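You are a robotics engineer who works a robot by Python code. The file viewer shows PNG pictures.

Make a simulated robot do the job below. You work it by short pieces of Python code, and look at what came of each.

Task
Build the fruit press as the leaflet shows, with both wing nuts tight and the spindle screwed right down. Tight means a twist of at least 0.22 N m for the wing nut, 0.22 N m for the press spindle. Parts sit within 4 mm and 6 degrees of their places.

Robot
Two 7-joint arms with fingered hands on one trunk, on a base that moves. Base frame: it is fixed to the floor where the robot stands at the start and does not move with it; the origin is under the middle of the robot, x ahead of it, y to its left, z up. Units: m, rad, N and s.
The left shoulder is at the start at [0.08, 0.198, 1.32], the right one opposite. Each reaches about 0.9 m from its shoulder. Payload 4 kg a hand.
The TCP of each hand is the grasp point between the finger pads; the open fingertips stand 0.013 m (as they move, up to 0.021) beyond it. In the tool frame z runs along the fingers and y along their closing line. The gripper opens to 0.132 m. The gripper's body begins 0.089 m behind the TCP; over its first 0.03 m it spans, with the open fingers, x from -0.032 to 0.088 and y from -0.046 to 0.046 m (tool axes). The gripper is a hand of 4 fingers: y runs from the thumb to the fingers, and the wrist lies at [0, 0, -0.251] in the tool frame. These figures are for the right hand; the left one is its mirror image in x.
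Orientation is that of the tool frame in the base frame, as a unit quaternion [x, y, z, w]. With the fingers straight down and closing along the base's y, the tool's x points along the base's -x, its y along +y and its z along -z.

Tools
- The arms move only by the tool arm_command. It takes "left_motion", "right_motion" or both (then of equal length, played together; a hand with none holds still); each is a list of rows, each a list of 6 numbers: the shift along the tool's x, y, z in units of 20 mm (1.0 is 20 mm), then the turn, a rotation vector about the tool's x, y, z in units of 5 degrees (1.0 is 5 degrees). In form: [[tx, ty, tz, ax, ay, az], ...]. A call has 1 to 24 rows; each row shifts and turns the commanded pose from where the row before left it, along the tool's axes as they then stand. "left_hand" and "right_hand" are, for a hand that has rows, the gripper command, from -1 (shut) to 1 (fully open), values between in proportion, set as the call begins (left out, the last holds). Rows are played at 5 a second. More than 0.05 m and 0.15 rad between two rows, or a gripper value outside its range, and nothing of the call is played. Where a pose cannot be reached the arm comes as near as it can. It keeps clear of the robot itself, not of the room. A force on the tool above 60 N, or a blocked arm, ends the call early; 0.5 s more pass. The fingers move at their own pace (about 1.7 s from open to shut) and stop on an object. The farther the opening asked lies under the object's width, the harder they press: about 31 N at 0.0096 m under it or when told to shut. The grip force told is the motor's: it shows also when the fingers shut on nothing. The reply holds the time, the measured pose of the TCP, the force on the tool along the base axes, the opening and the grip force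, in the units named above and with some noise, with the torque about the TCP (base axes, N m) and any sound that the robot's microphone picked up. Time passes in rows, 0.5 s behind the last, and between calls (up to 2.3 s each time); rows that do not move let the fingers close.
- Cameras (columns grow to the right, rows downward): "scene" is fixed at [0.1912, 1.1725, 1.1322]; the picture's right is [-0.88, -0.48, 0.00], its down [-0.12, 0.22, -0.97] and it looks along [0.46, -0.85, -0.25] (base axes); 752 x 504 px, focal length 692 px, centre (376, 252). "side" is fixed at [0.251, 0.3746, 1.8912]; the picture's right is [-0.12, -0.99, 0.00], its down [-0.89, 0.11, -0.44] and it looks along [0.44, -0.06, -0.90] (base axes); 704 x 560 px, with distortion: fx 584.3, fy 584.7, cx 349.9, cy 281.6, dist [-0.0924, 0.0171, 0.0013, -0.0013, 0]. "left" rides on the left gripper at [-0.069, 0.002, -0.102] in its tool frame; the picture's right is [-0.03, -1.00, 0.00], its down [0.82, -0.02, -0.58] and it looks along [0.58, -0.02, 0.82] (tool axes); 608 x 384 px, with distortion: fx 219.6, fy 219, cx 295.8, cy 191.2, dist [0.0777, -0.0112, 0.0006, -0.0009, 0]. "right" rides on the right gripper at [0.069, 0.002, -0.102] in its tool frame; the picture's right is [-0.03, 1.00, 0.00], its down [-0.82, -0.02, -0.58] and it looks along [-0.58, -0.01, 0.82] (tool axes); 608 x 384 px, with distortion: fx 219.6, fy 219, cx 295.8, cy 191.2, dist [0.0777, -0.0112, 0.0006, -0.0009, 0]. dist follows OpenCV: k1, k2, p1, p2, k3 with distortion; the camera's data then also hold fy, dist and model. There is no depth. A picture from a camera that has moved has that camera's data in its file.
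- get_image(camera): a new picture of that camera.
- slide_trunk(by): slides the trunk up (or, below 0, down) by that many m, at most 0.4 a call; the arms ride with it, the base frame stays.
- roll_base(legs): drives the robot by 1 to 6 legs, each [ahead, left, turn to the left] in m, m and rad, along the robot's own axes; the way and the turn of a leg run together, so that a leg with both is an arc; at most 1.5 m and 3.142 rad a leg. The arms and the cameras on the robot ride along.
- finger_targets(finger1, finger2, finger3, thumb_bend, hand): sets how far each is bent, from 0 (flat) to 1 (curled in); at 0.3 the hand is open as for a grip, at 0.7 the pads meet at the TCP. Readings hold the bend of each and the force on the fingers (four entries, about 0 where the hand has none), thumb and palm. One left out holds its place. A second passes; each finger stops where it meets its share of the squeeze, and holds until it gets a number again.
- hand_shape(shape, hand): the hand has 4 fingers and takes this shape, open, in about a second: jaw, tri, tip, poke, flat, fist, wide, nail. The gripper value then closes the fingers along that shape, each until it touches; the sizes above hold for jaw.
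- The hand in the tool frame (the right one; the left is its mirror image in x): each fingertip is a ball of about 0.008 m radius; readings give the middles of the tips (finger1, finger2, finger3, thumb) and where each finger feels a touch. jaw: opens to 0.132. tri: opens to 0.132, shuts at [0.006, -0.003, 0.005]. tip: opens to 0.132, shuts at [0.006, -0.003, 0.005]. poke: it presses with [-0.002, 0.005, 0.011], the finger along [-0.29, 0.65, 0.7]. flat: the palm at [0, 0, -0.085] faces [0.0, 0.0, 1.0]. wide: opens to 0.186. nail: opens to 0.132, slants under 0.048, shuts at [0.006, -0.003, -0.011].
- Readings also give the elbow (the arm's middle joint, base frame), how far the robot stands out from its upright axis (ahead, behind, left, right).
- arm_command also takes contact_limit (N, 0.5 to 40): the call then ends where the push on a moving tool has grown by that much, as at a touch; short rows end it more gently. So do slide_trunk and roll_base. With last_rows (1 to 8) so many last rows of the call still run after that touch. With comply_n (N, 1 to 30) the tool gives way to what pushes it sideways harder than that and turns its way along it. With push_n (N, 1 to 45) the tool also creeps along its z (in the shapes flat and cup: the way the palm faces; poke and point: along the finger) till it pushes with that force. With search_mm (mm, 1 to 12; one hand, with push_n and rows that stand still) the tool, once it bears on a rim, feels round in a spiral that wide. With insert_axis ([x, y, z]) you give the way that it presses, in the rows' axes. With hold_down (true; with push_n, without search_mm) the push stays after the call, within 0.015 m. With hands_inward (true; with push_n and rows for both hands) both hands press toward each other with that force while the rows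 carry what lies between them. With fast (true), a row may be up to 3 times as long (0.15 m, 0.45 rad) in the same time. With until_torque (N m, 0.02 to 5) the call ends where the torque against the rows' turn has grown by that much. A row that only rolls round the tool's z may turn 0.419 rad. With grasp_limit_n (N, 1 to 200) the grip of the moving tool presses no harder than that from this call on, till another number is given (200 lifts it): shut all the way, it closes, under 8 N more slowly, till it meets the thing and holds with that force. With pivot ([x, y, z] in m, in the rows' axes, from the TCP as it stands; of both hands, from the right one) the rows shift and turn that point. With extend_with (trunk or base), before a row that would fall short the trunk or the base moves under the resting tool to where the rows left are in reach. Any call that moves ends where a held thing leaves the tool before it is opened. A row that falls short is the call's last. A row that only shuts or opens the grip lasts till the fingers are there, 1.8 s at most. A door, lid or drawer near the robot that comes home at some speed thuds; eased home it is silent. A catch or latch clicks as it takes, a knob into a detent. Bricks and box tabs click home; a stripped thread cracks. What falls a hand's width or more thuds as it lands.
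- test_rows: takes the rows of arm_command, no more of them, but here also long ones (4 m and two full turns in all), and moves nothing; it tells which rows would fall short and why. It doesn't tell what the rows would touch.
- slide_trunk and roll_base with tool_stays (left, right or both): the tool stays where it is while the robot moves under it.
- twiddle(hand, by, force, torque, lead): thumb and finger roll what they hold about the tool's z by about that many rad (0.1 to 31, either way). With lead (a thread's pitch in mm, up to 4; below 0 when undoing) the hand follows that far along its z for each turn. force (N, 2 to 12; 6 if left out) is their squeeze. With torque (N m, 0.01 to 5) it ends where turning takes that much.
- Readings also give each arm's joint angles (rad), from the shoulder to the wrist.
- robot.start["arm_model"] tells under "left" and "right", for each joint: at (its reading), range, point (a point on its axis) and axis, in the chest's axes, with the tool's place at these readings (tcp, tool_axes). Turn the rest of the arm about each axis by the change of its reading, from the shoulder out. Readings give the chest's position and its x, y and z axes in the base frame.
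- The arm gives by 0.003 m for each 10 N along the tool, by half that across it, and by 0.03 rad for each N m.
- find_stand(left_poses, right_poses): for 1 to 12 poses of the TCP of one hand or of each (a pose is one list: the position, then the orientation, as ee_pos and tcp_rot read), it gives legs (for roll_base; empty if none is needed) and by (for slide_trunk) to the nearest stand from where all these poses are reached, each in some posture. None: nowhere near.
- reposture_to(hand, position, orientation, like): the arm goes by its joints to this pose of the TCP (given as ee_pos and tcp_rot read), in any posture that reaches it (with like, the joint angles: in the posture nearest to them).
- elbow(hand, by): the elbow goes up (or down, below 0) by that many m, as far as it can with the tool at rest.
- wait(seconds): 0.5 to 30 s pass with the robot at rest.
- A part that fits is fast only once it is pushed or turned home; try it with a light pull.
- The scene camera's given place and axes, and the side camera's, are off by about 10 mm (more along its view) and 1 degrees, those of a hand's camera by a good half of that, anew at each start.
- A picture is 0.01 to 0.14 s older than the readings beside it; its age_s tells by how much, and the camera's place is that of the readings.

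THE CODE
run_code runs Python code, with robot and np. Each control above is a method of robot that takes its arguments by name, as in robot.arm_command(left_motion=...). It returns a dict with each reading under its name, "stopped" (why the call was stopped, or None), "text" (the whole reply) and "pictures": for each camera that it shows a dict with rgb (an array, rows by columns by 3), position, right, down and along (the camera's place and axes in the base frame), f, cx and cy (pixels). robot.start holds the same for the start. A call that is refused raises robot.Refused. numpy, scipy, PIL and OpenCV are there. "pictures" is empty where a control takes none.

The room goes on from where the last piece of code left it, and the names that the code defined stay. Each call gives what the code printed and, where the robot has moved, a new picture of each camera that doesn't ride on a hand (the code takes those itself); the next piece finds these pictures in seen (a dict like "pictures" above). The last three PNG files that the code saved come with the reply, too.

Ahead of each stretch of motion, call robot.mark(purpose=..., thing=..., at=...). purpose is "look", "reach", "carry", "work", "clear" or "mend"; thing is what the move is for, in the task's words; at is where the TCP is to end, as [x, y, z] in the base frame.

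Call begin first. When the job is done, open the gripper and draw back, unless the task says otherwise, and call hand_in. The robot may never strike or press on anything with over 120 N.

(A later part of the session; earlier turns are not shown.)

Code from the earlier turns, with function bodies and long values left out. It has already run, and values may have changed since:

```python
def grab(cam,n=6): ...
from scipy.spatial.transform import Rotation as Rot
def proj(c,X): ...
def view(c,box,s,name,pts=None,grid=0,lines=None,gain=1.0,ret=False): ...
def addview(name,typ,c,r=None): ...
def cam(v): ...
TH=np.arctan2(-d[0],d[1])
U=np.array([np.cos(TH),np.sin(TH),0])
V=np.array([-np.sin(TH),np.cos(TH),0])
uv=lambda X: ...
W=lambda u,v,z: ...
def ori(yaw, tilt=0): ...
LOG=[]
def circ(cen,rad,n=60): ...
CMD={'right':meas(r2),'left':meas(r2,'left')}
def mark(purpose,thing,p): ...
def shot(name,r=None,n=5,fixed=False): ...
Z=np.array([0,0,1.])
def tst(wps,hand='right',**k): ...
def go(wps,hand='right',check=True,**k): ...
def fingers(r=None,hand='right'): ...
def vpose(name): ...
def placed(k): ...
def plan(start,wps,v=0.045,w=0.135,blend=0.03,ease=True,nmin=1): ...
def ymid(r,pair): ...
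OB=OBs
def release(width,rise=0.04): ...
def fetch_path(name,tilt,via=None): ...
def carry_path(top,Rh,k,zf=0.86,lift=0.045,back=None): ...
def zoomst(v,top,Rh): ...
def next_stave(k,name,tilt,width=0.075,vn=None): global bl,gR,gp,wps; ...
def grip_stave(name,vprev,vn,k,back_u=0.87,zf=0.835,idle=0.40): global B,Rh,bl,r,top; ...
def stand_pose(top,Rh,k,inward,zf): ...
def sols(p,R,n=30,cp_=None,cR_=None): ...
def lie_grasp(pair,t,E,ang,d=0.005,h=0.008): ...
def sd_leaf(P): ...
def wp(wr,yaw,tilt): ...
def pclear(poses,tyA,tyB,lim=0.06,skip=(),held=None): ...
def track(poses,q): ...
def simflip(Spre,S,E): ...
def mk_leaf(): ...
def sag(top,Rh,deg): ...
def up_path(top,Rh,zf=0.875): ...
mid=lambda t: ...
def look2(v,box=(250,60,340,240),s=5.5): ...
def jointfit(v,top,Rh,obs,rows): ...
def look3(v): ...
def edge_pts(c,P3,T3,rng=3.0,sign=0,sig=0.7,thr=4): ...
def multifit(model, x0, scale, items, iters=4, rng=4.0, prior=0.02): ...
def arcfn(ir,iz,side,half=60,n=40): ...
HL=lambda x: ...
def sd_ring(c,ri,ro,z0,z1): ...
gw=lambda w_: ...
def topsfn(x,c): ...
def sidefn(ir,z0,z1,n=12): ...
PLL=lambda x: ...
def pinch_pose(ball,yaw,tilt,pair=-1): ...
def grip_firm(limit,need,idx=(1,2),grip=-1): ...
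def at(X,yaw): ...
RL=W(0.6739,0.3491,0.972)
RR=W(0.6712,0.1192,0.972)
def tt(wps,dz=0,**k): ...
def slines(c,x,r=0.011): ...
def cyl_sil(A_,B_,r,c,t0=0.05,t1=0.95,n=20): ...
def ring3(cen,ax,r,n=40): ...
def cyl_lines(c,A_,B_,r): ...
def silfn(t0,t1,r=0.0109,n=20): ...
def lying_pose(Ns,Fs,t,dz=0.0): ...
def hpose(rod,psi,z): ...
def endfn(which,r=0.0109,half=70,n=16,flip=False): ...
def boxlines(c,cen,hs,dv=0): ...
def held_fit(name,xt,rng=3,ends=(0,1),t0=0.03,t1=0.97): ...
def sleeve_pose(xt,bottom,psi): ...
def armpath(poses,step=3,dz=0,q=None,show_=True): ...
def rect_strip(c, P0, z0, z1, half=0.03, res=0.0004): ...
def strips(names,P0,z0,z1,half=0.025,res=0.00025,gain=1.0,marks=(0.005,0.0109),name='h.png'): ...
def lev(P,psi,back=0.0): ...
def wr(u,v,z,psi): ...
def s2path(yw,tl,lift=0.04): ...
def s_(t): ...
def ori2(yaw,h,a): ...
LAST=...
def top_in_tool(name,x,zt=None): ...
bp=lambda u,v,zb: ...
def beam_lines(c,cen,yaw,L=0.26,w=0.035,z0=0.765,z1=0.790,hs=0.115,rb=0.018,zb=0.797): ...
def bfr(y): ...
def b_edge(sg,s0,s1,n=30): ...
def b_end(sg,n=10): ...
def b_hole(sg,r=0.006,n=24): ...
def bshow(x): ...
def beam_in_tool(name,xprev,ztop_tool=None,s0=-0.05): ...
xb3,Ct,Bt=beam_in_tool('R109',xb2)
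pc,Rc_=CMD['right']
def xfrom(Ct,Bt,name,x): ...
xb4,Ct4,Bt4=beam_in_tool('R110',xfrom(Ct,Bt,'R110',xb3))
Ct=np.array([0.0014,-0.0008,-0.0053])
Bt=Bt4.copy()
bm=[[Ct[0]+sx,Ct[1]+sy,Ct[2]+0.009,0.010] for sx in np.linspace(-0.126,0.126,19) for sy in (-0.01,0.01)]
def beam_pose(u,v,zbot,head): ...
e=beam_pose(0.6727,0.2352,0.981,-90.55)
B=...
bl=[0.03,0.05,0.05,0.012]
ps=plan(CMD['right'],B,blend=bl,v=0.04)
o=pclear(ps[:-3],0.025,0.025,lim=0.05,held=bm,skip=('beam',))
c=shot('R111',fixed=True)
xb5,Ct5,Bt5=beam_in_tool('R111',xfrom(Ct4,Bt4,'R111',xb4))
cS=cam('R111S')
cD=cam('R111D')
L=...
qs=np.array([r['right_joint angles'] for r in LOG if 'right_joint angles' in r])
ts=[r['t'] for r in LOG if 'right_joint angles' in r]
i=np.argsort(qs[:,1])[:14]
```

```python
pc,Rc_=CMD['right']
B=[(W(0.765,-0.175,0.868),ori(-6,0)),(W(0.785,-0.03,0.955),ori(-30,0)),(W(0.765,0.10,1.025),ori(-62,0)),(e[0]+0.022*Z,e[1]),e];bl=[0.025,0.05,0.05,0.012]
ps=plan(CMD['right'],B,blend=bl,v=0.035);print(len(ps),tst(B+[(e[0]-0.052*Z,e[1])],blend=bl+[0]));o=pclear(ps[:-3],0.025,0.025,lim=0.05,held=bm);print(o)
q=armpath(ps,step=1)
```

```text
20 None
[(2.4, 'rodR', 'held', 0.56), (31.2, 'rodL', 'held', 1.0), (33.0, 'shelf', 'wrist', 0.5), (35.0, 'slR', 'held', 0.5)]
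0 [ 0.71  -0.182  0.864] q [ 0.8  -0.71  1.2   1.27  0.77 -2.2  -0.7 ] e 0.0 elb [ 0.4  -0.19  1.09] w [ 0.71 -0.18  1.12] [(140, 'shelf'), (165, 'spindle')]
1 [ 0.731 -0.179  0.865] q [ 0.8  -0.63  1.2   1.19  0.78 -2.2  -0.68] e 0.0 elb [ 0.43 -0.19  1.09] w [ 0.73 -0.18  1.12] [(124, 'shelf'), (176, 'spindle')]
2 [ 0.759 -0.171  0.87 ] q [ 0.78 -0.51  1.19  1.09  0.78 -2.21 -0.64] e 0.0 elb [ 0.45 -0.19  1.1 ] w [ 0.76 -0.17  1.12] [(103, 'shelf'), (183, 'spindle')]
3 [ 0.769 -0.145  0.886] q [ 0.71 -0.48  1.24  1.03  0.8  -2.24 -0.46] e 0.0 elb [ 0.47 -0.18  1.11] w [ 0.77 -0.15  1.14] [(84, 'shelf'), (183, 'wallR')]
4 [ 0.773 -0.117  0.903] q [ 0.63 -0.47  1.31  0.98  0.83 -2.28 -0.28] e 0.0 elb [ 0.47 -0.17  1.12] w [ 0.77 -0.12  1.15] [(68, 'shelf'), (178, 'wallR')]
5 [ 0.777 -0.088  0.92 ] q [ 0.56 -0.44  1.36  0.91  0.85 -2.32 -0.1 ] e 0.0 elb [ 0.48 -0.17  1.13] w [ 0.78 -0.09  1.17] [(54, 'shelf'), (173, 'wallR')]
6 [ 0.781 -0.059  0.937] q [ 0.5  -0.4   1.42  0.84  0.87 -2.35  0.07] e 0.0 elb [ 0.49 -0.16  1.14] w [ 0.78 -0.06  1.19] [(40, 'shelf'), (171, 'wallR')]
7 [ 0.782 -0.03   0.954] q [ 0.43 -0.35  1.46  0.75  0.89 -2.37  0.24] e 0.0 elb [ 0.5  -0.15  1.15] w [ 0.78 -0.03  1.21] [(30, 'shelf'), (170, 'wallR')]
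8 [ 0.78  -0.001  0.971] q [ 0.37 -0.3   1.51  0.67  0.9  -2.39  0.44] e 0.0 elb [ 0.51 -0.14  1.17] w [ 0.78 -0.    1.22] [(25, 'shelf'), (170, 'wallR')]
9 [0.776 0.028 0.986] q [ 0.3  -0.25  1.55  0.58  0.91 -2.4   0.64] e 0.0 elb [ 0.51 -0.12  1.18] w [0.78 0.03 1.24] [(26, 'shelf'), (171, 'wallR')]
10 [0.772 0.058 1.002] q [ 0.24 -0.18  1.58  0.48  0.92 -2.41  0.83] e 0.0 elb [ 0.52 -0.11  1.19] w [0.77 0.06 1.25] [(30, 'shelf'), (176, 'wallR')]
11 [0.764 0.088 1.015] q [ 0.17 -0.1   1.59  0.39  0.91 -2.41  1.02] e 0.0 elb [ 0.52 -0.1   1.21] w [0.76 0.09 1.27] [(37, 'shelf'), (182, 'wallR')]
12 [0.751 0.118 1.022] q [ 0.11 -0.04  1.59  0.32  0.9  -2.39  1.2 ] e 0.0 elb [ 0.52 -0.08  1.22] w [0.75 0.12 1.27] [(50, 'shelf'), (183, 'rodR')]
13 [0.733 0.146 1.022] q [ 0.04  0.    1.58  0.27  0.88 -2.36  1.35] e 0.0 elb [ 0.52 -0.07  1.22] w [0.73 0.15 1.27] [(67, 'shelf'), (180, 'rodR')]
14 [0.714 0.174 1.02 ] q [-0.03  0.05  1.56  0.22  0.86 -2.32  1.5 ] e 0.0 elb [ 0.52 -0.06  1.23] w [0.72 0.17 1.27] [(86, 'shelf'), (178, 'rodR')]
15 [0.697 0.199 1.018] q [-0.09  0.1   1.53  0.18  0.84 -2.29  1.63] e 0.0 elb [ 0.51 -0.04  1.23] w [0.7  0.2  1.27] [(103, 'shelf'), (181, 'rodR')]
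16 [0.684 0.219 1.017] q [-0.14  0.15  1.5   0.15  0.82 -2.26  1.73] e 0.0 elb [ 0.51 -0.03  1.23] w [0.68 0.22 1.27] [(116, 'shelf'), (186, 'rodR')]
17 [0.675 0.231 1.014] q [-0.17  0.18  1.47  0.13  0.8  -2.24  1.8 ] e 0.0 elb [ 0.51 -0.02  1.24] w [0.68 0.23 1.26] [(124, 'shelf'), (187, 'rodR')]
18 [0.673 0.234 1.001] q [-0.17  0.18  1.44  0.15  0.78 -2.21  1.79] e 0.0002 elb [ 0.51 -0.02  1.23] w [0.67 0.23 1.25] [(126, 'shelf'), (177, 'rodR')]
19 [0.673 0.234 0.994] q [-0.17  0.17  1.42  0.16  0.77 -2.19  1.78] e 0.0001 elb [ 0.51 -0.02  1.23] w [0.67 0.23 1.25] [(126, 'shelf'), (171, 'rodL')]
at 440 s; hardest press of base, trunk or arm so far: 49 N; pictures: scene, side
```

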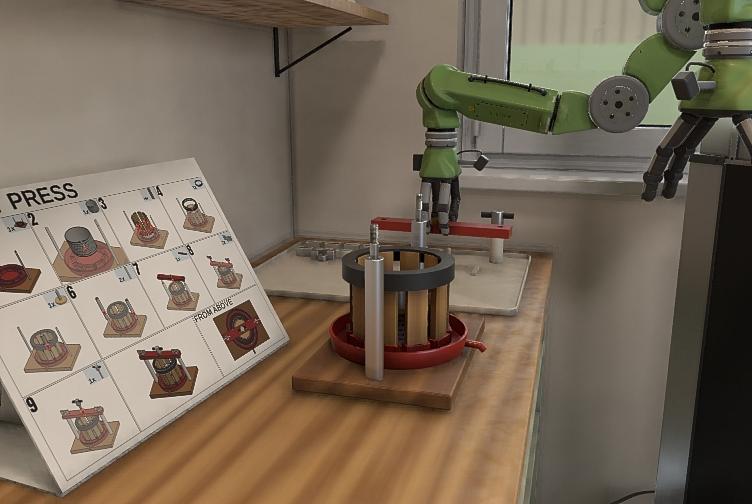

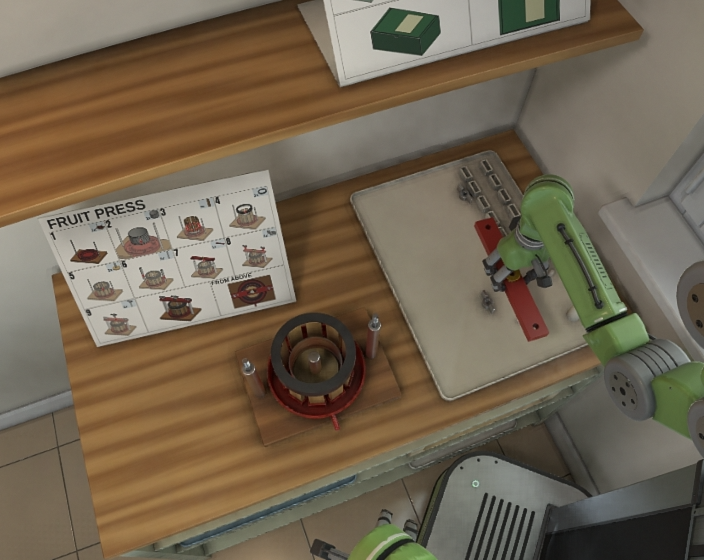

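```python
B=[(W(0.765,-0.175,0.868),ori(-6,0)),(W(0.778,-0.065,0.975),ori(-24,0)),(W(0.762,0.075,1.035),ori(-56,0)),(e[0]+0.024*Z,e[1]),e];bl=[0.025,0.04,0.05,0.012]
ps=plan(CMD['right'],B,blend=bl,v=0.035);print(len(ps),tst(B+[(e[0]-0.052*Z,e[1])],blend=bl+[0]));o=pclear(ps[:-3],0.025,0.025,lim=0.05,held=bm);print(o)
q=armpath(ps[:12],step=2)
assert o[0][0]>18
mark('carry','beam',W(0.6725,0.234,0.943))
r=go(B,blend=bl,v=0.035,hold=1);fingers()
def beam_look(name,Ctp,Btp,xp):
    c=shot(name,fixed=True);addview(name+'D','side',grab('side',10)[0],LAST)
    x,C_,B_=beam_in_tool(name,xfrom(Ctp,Btp,name,xp))
    p,R=vpose(name);C=p+R@Ct;a=R@Bt[:,0];hd=np.degrees(np.arctan2(uv(a)[1],uv(a)[0]));print('model centre',uv(C),hd)
    for nm,box,s,f in ((name+'S',(335,150,465,270),8,'s.png'),(name+'D',(215,270,415,410),6,'d.png')):
        cc=cam(nm);view(cc,box,s,f,gain=1.2,lines=beam_lines(cc,uv(C),hd,L=0.27,w=0.04,z0=C[2]-0.018,z1=C[2],zb=C[2]+0.0084,rb=0.017)+[proj(cc,circ(RL,0.005)),proj(cc,circ(RR,0.005))])
    view(c,(200,150,400,384),4,'h.png',gain=1.2)
    return x,C_,B_
if not r['stopped']: xb6,Ct6,Bt6=beam_look('R112',Ct4,Bt4,xb4)
```

```text
20 None
[(25.5, 'rodR', 'held', 0.56), (33.8, 'rodL', 'held', 1.0), (34.8, 'shelf', 'wrist', 0.44)]
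0 [ 0.711 -0.182  0.864] q [ 0.8  -0.71  1.2   1.26  0.77 -2.2  -0.7 ] e 0.0 elb [ 0.4  -0.19  1.09] w [ 0.71 -0.18  1.12] [(140, 'shelf'), (166, 'spindle')]
2 [ 0.76  -0.171  0.872] q [ 0.78 -0.51  1.2   1.09  0.79 -2.22 -0.63] e 0.0 elb [ 0.45 -0.19  1.1 ] w [ 0.76 -0.17  1.12] [(101, 'shelf'), (183, 'spindle')]
4 [ 0.771 -0.123  0.918] q [ 0.65 -0.5   1.36  0.99  0.87 -2.34 -0.28] e 0.0 elb [ 0.47 -0.18  1.12] w [ 0.77 -0.12  1.17] [(59, 'shelf'), (178, 'wallR')]
6 [ 0.776 -0.074  0.964] q [ 0.53 -0.46  1.52  0.84  0.94 -2.44  0.06] e 0.0 elb [ 0.49 -0.16  1.15] w [ 0.78 -0.07  1.22] [(31, 'shelf'), (170, 'wallR')]
8 [ 0.772 -0.014  0.997] q [ 0.39 -0.38  1.64  0.65  0.96 -2.47  0.45] e 0.0 elb [ 0.5  -0.14  1.18] w [ 0.77 -0.01  1.25] [(29, 'shelf'), (166, 'wallR')]
10 [0.764 0.048 1.023] q [ 0.25 -0.22  1.65  0.51  0.99 -2.51  0.87] e 0.0 elb [ 0.51 -0.11  1.2 ] w [0.76 0.05 1.27] [(37, 'shelf'), (172, 'wallR')]
11 [0.755 0.08  1.03 ] q [ 0.17 -0.15  1.65  0.42  0.97 -2.49  1.05] e 0.0 elb [ 0.52 -0.1   1.21] w [0.76 0.08 1.28] [(46, 'shelf'), (176, 'wallR')]
t 444.9 stop None uvz [0.6712 0.2339 0.9968] F [0.2, -0.1, -5.3] T [-0.03, 0.02, -0.02] w 0.0353 g 22.0 q [-0.175, 0.122, 1.354, 0.36, 0.852, -2.314, 1.857]
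  err mm [-2.3  0.1  3.1] deg [ 0.18 -0.31  0.13] {"right joints allow a turn about the tool's z of": [1.222, -5.236], 'the right upper arm leant on something, up to 45 N': '', 'hardest press of base, trunk or arm so far': '49 N', 'stops so far': 1}
  bend [0.6, 0.6, 0.6, 0.59] forces [19.5, 19.2, 19.2, 0.0, 19.4, 0.0] tips [[0.0176, 0.0242, 0.0049], [-0.0176, 0.0244, 0.0052], [-0.0183, -0.0251, 0.0058], [0.019, -0.025, 0.0041]] touch [[0.0176, 0.0198, 0.0045], [-0.0179, 0.0201, 0.0046], [-0.0181, -0.0197, 0.0046], [0.0195, -0.0204, 0.0046]]
[('R112', 28, 0.2), ('R112', 27, 0.3), ('R112', 10, 0.3), ('R112', 24, 0.3), ('R112', 30, 0.21), ('R112', 16, 0.39)]
cen [0.6692 0.2351] yaw -90.41 [1.0035 0.0197 1.0119 0.0162 0.1348 0.1152]
tool [ 0.0021 -0.0007 -0.0053] axis [-1.     -0.0005 -0.0025]
model centre [0.6692 0.2344 1.0034] -90.44268623173734
at 445 s; hardest press of base, trunk or arm so far: 49 N; pictures: scene, side, s.png, d.png, h.png
```

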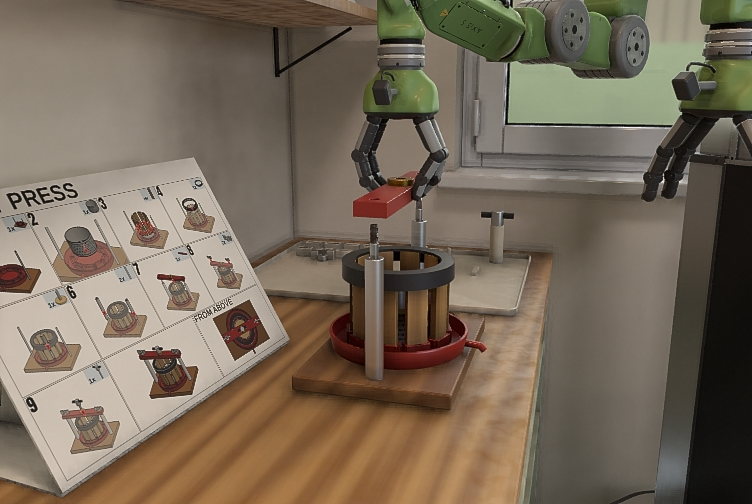

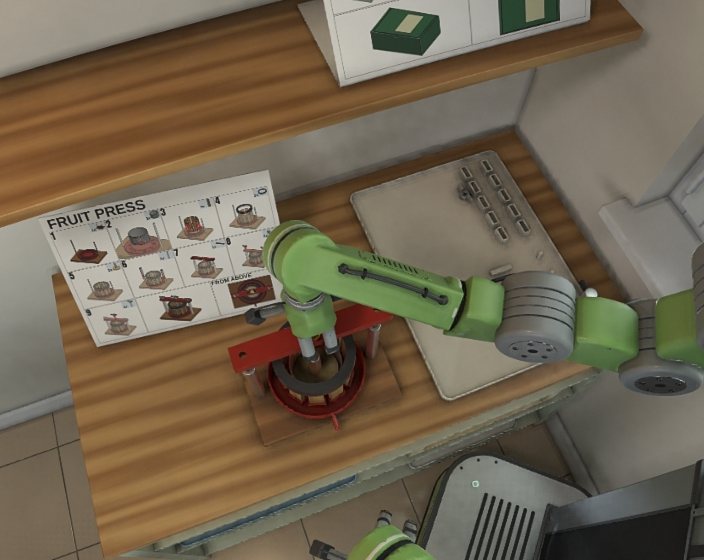

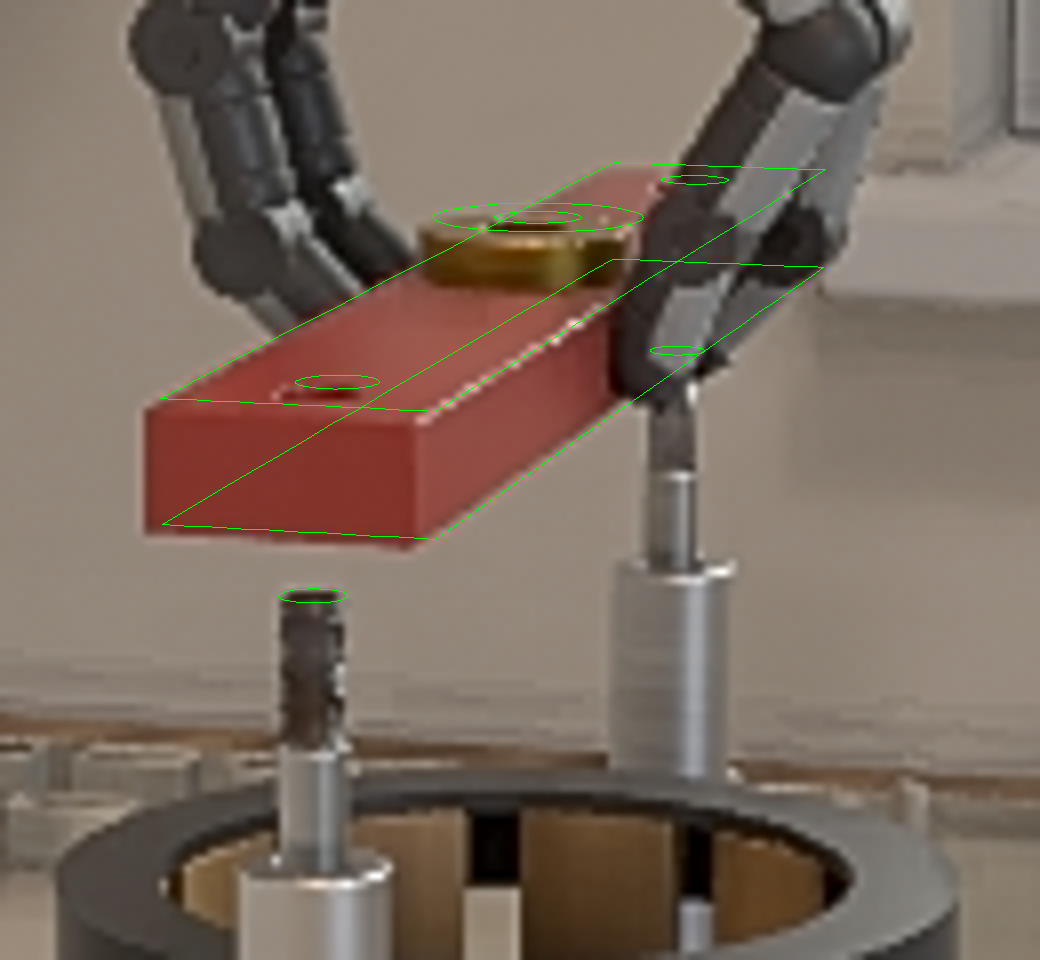

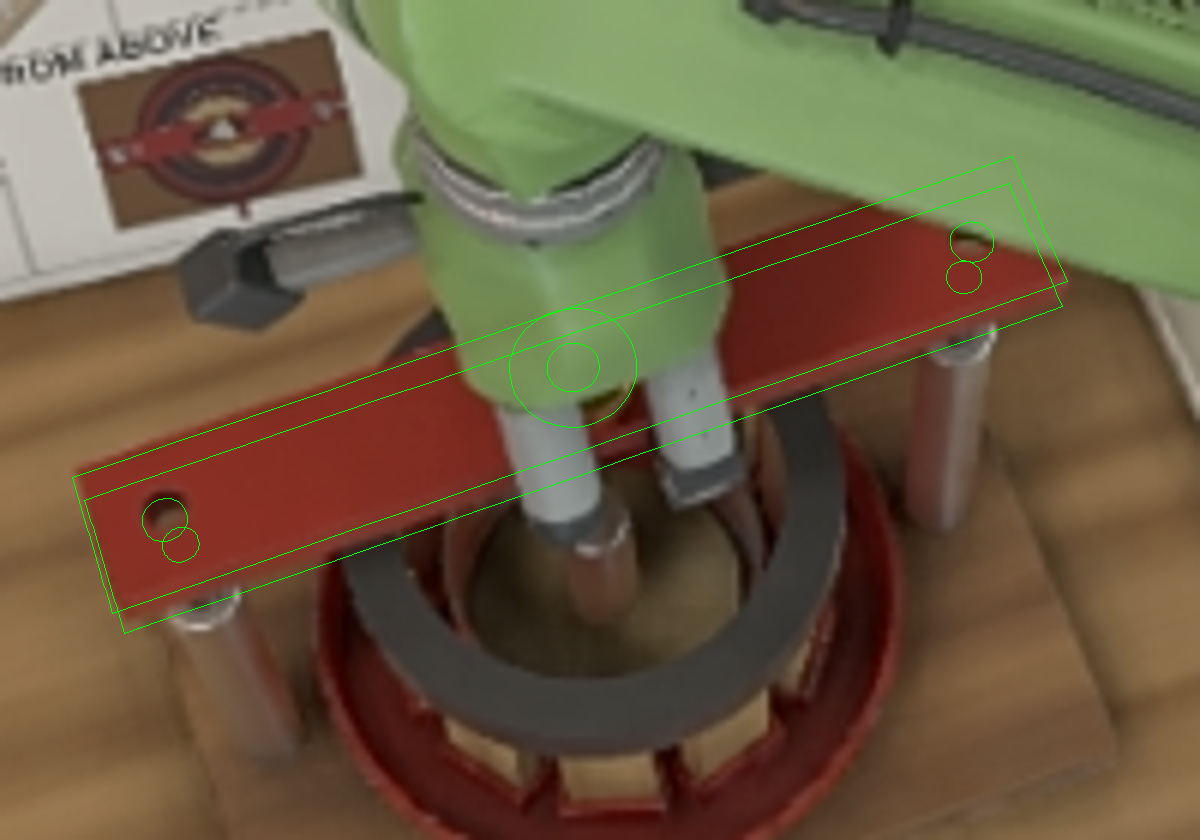

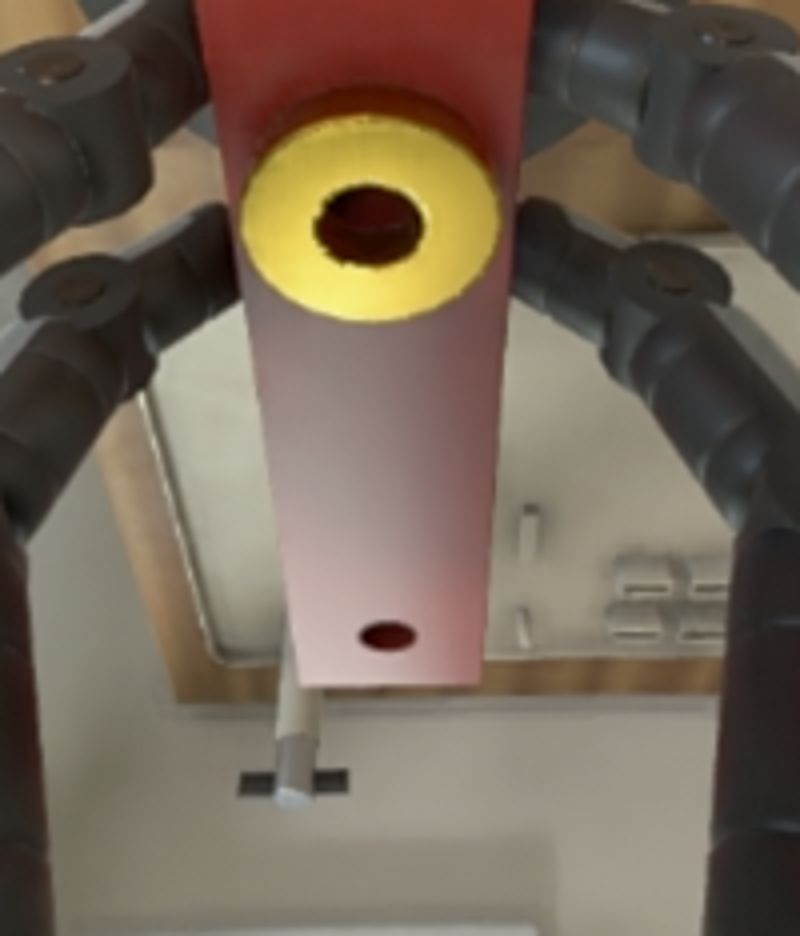

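```python
RLf=RL.copy();RRf=RR+0.0005*U+0.0001*V
def bframe(y):
    R=Rot.from_euler('z',y[3]).as_matrix()@Rot.from_euler('y',y[4]).as_matrix()@Rot.from_euler('x',y[5]).as_matrix();return y[:3],R
def bseg(P0,P1,n=14):
    P0=np.array(P0,float);P1=np.array(P1,float)
    def mk(x,c):
        def g(y):
            C,R=bframe(y);S=np.array([1,y[6]/0.02,y[7]/0.018]);P=np.linspace(P0*S,P1*S,n)
            return C+P@R.T,np.tile(R@(P1-P0)/np.linalg.norm(P1-P0),(n,1))
        return g
    return mk
def bhole(sx,n=20,r=0.0057,t0=0,t1=2*np.pi):
    def mk(x,c):
        def g(y):
            C,R=bframe(y);t=np.linspace(t0,t1,n,endpoint=False);P=np.c_[sx*0.115+r*np.cos(t),r*np.sin(t),0*t]
            return C+P@R.T,np.c_[-np.sin(t),np.cos(t),0*t]@R.T
        return g
    return mk
hl,hw,th=0.135,0.02,0.018
# beam frame: +x toward the right rod (-v), +y = +u
def fixed_fit(n,y0,rng=3):
    S_,D_=n+'S',n+'D'
    it=[(S_,bseg((-hl,hw,-0.002),(-hl,hw,-0.016)),1),(S_,bseg((-hl,-hw,-0.003),(-hl,-hw,-0.016)),1),(S_,bseg((-hl,0.017,-th),(-hl,-0.017,-th)),1),(S_,bseg((-hl,0.017,0),(-hl,-0.017,0)),0.7),
        (S_,bseg((-0.13,hw,0),(-0.08,hw,0)),1),(S_,bseg((-0.13,-hw,-th),(-0.04,-hw,-th),24),1),(S_,bseg((0.095,hw,0),(0.13,hw,0),10),1),(S_,bseg((hl,0.018,0),(hl,0.008,0),5),0.7),
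        (D_,bseg((-0.13,hw,0),(-0.05,hw,0),24),1),(D_,bseg((0.055,hw,0),(0.085,hw,0),10),1),(D_,bseg((-0.10,-hw,-th),(-0.04,-hw,-th),16),0.7),(D_,bseg((0.04,-hw,-th),(0.10,-hw,-th),16),0.7),(D_,bseg((-hl,0.017,0),(-hl,-0.017,0)),1),(D_,bhole(-1),1)]
    y=multifit(None,y0,[.002,.002,.002,.01,.005,.01,.0002,.0003],it,rng=rng,prior=0.2)
    C,R=bframe(y);hL=C+R@[-0.115,0,-0.018];hR=C+R@[0.115,0,-0.018]
    print('cen',uv(C).round(4),'head',round(np.degrees(y[3]-TH),2),'pitch,roll',np.degrees(y[4:6]).round(2),y[6:].round(4))
    print('L hole - rod',(uv(hL-RLf)*1000).round(1),'R hole - rod',(uv(hR-RRf)*1000).round(1))
    for nm,box,s,f in ((S_,(335,150,465,270),8,'s.png'),(D_,(215,270,415,410),6,'d.png')):
        cc=cam(nm);view(cc,box,s,f,gain=1.2,lines=[proj(cc,fn(y,cc)(y)[0]) for v_,fn,_ in it if v_==nm])
    return y
y0=np.r_[W(0.6715,0.2344,1.002),TH+np.radians(-90.44),0,0,0.02,0.018]
yb=fixed_fit('R112',y0)
```

```text
[('R112S', 14, 0.09), ('R112S', 14, 0.02), ('R112S', 14, 0.2), ('R112S', 12, 0.2), ('R112S', 14, 0.1), ('R112S', 24, 0.1), ('R112S', 10, 0.15), ('R112S', 5, 0.49), ('R112D', 24, 0.19), ('R112D', 9, 0.19), ('R112D', 11, 0.2), ('R112D', 14, 0.2), ('R112D', 14, 0.23), ('R112D', 14, 0.22)]
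cen [0.6721 0.2335 1.0016] head -90.54 pitch,roll [-0.08 -0.38] [0.0199 0.0176]
L hole - rod [-0.9 -0.7 11.4] R hole - rod [-0.8 -0.9 11.8]
at 445 s; hardest press of base, trunk or arm so far: 49 N; pictures: s.png, d.png
```

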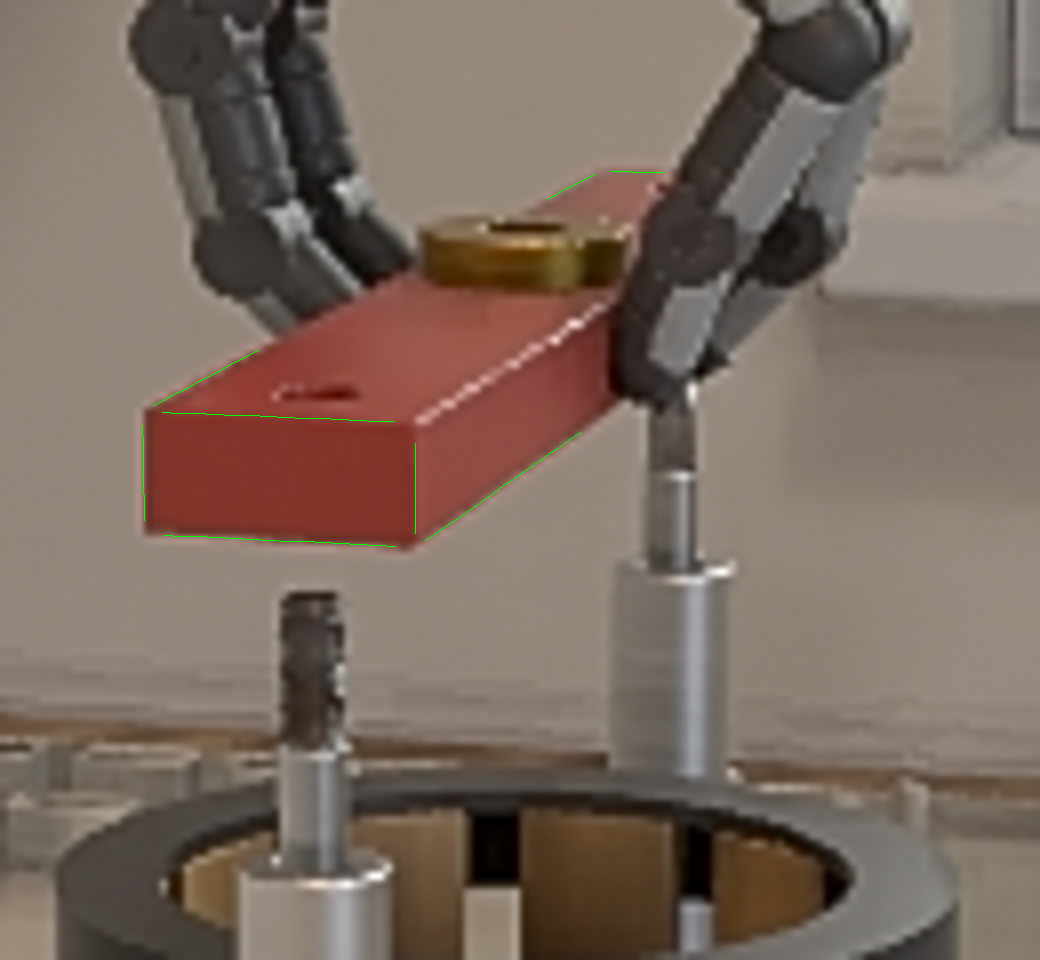

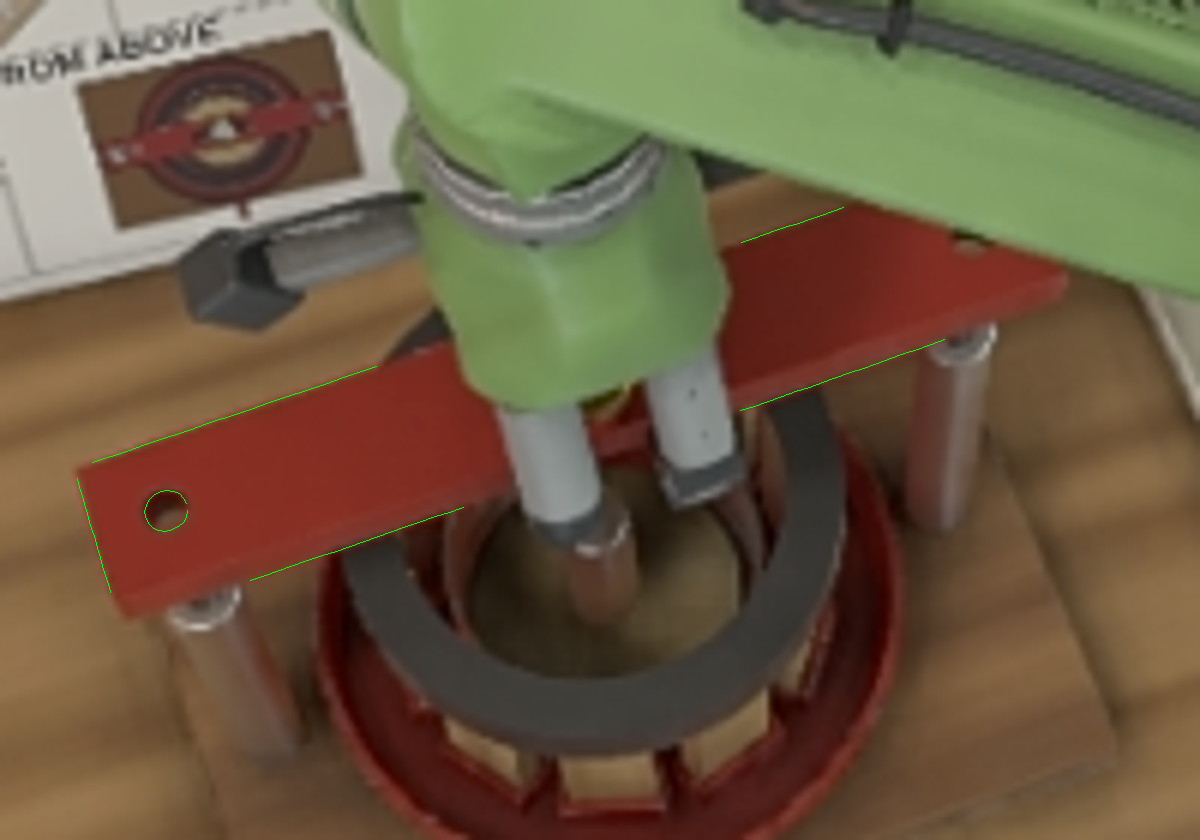

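```python
pc,Rc_=CMD['right'];d=0.0008*U+0.0008*V
r=go([(pc+d-0.005*Z,Rc_),(pc+d-0.022*Z,Rc_)],v=0.008,blend=0.002,contact_limit=3);fingers()
c=shot('R113',fixed=True);addview('R113D','side',grab('side',10)[0],LAST)
y=yb.copy();y[:3]+=vpose('R113')[0]-vpose('R112')[0];yb2=fixed_fit('R113',y)
```

```text
t 446.5 stop None uvz [0.6735 0.2354 0.9738] F [-0.8, 0.0, -5.5] T [-0.02, -0.01, -0.03] w 0.0353 g 21.5 q [-0.175, 0.124, 1.292, 0.38, 0.808, -2.246, 1.813]
  err mm [-0.8  0.8  2.1] deg [ 0.18 -0.31  0.13] {"right joints allow a turn about the tool's z of": [1.222, -5.236], 'hardest press of base, trunk or arm so far': '49 N', 'stops so far': 1}
  bend [0.6, 0.6, 0.6, 0.59] forces [19.3, 19.1, 19.2, 0.0, 19.5, 0.0] tips [[0.0176, 0.0242, 0.0049], [-0.0176, 0.0244, 0.0052], [-0.0183, -0.0251, 0.0058], [0.019, -0.025, 0.0041]] touch [[0.0176, 0.0196, 0.0051], [-0.0173, 0.0205, 0.0052], [-0.0182, -0.0198, 0.0047], [0.0184, -0.0207, 0.0048]]
[('R113S', 14, 0.15), ('R113S', 14, 0.19), ('R113S', 14, 0.25), ('R113S', 12, 0.19), ('R113S', 14, 0.16), ('R113S', 24, 0.1), ('R113S', 10, 0.11), ('R113S', 5, 0.1), ('R113D', 23, 0.2), ('R113D', 8, 0.1), ('R113D', 15, 0.32), ('R113D', 16, 0.25), ('R113D', 14, 0.25), ('R113D', 20, 0.2)]
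cen [0.6732 0.2354 0.9786] head -90.53 pitch,roll [-0.06 -0.09] [0.0197 0.0177]
L hole - rod [  0.4   1.3 -11.5] R hole - rod [  0.5   1.1 -11.2]
at 447 s; hardest press of base, trunk or arm so far: 49 N; pictures: scene, side, s.png, d.png
```

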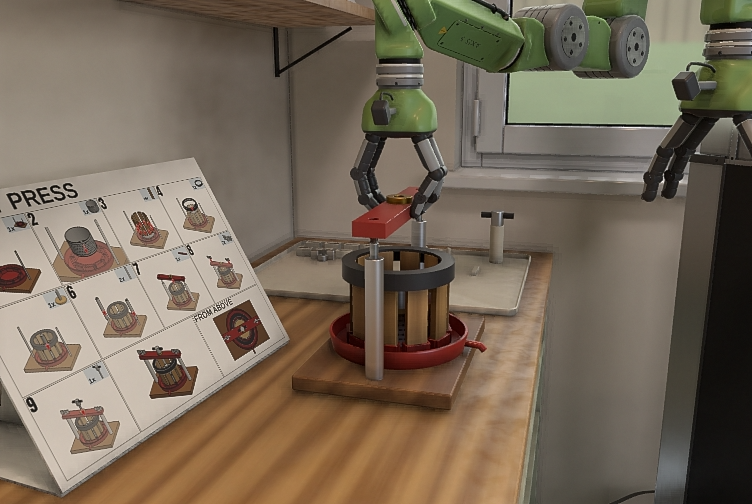

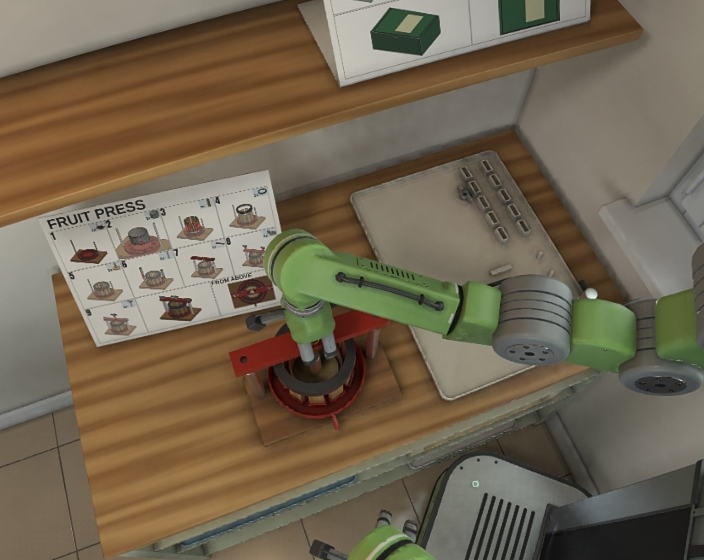

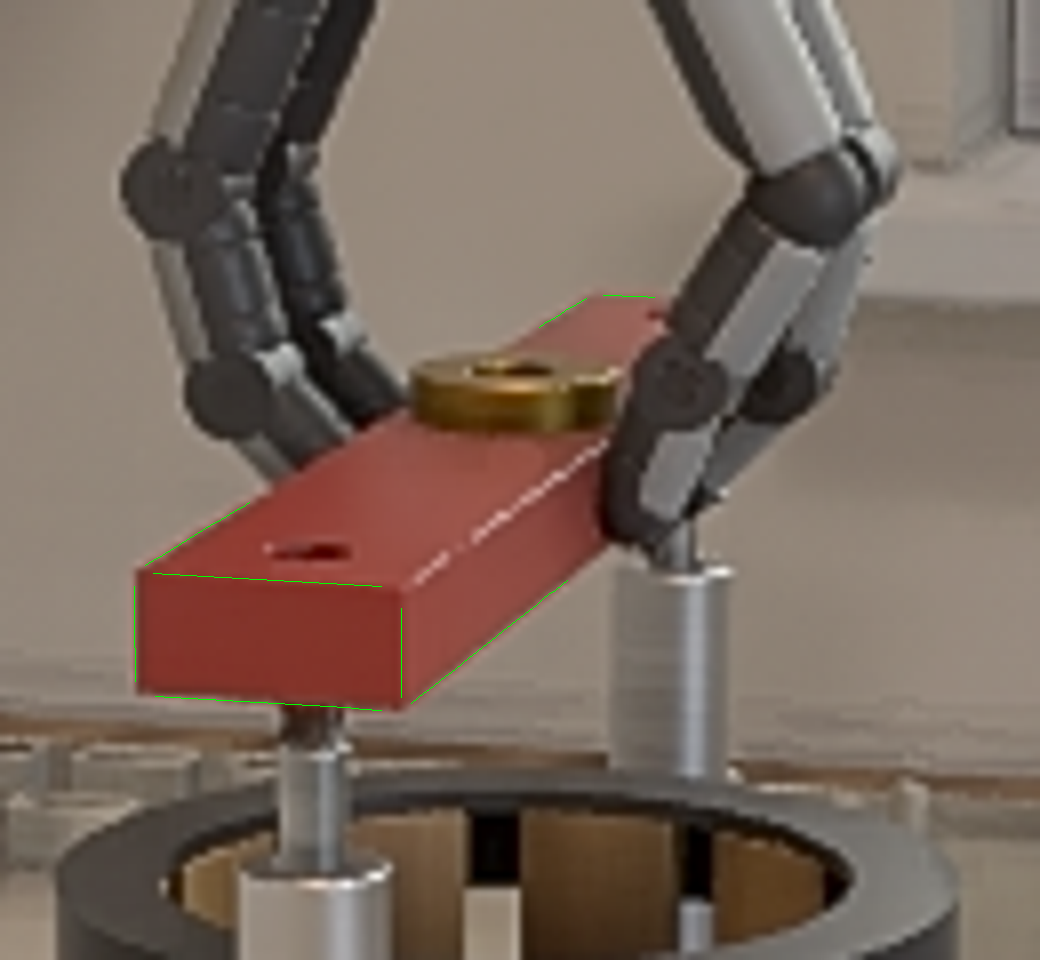

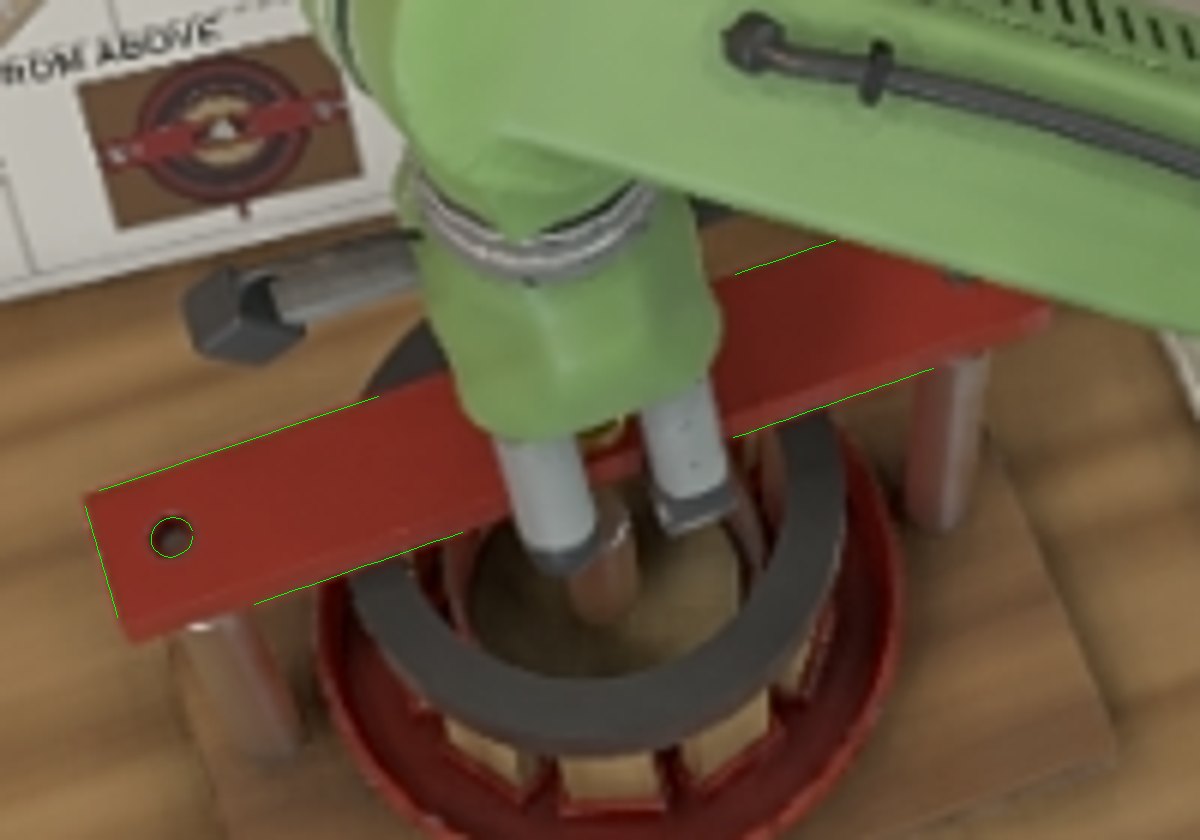

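```python
pc,Rc_=CMD['right'];d=-0.0004*U-0.0007*V
r=go([(pc+d-0.01*Z,Rc_),(pc+d-0.036*Z,Rc_)],v=0.015,blend=0.002,contact_limit=6);fingers()
c=shot('R114',fixed=True);addview('R114D','side',grab('side',10)[0],LAST)
y=yb2.copy();y[:3]+=vpose('R114')[0]-vpose('R113')[0];yb3=fixed_fit('R114',y)
view(cam('R114S'),(335,180,465,280),8,'s.png',gain=1.2)
view(c,(200,150,400,384),4,'h.png',gain=1.2)
```

```text
t 448.7 stop stopped in row 6 (right hand): the force on the tool changed by as much as was asked; the commanded pose now lies on the row's line, as far along as the tool got uvz [0.6715 0.2352 0.9447] F [0.0, 0.8, -2.9] T [0.0, 0.03, -0.01] w 0.0352 g 22.1 q [-0.173, 0.113, 1.225, 0.407, 0.756, -2.162, 1.758]
  err mm [-2.4  1.3 -0. ] deg [ 0.27 -0.24  0.13] {"right joints allow a turn about the tool's z of": [1.222, -5.236], 'hardest press of base, trunk or arm so far': '49 N', 'stops so far': 1}
  bend [0.6, 0.6, 0.6, 0.59] forces [20.0, 19.8, 20.3, 0.0, 19.9, 0.0] tips [[0.0176, 0.0242, 0.0049], [-0.0176, 0.0244, 0.0052], [-0.0183, -0.0251, 0.0058], [0.019, -0.025, 0.0041]] touch [[0.0178, 0.02, 0.0055], [-0.018, 0.0198, 0.0051], [-0.0184, -0.0197, 0.005], [0.0191, -0.0198, 0.005]]
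[('R114S', 9, 0.1), ('R114S', 14, 0.08), ('R114S', 14, 0.24), ('R114S', 10, 0.22), ('R114S', 13, 0.21), ('R114S', 23, 0.09), ('R114S', 10, 0.1), ('R114S', 4, 0.1), ('R114D', 13, 0.3), ('R114D', 7, 0.41), ('R114D', 15, 0.11), ('R114D', 16, 0.19), ('R114D', 14, 0.25), ('R114D', 20, 0.35)]
cen [0.6736 0.2346 0.9497] head -90.56 pitch,roll [0.01 0.4 ] [0.0198 0.0176]
L hole - rod [  1.    0.5 -40.3] R hole - rod [  0.9   0.3 -40.4]
at 449 s; hardest press of base, trunk or arm so far: 49 N; pictures: scene, side, d.png, s.png, h.png
```

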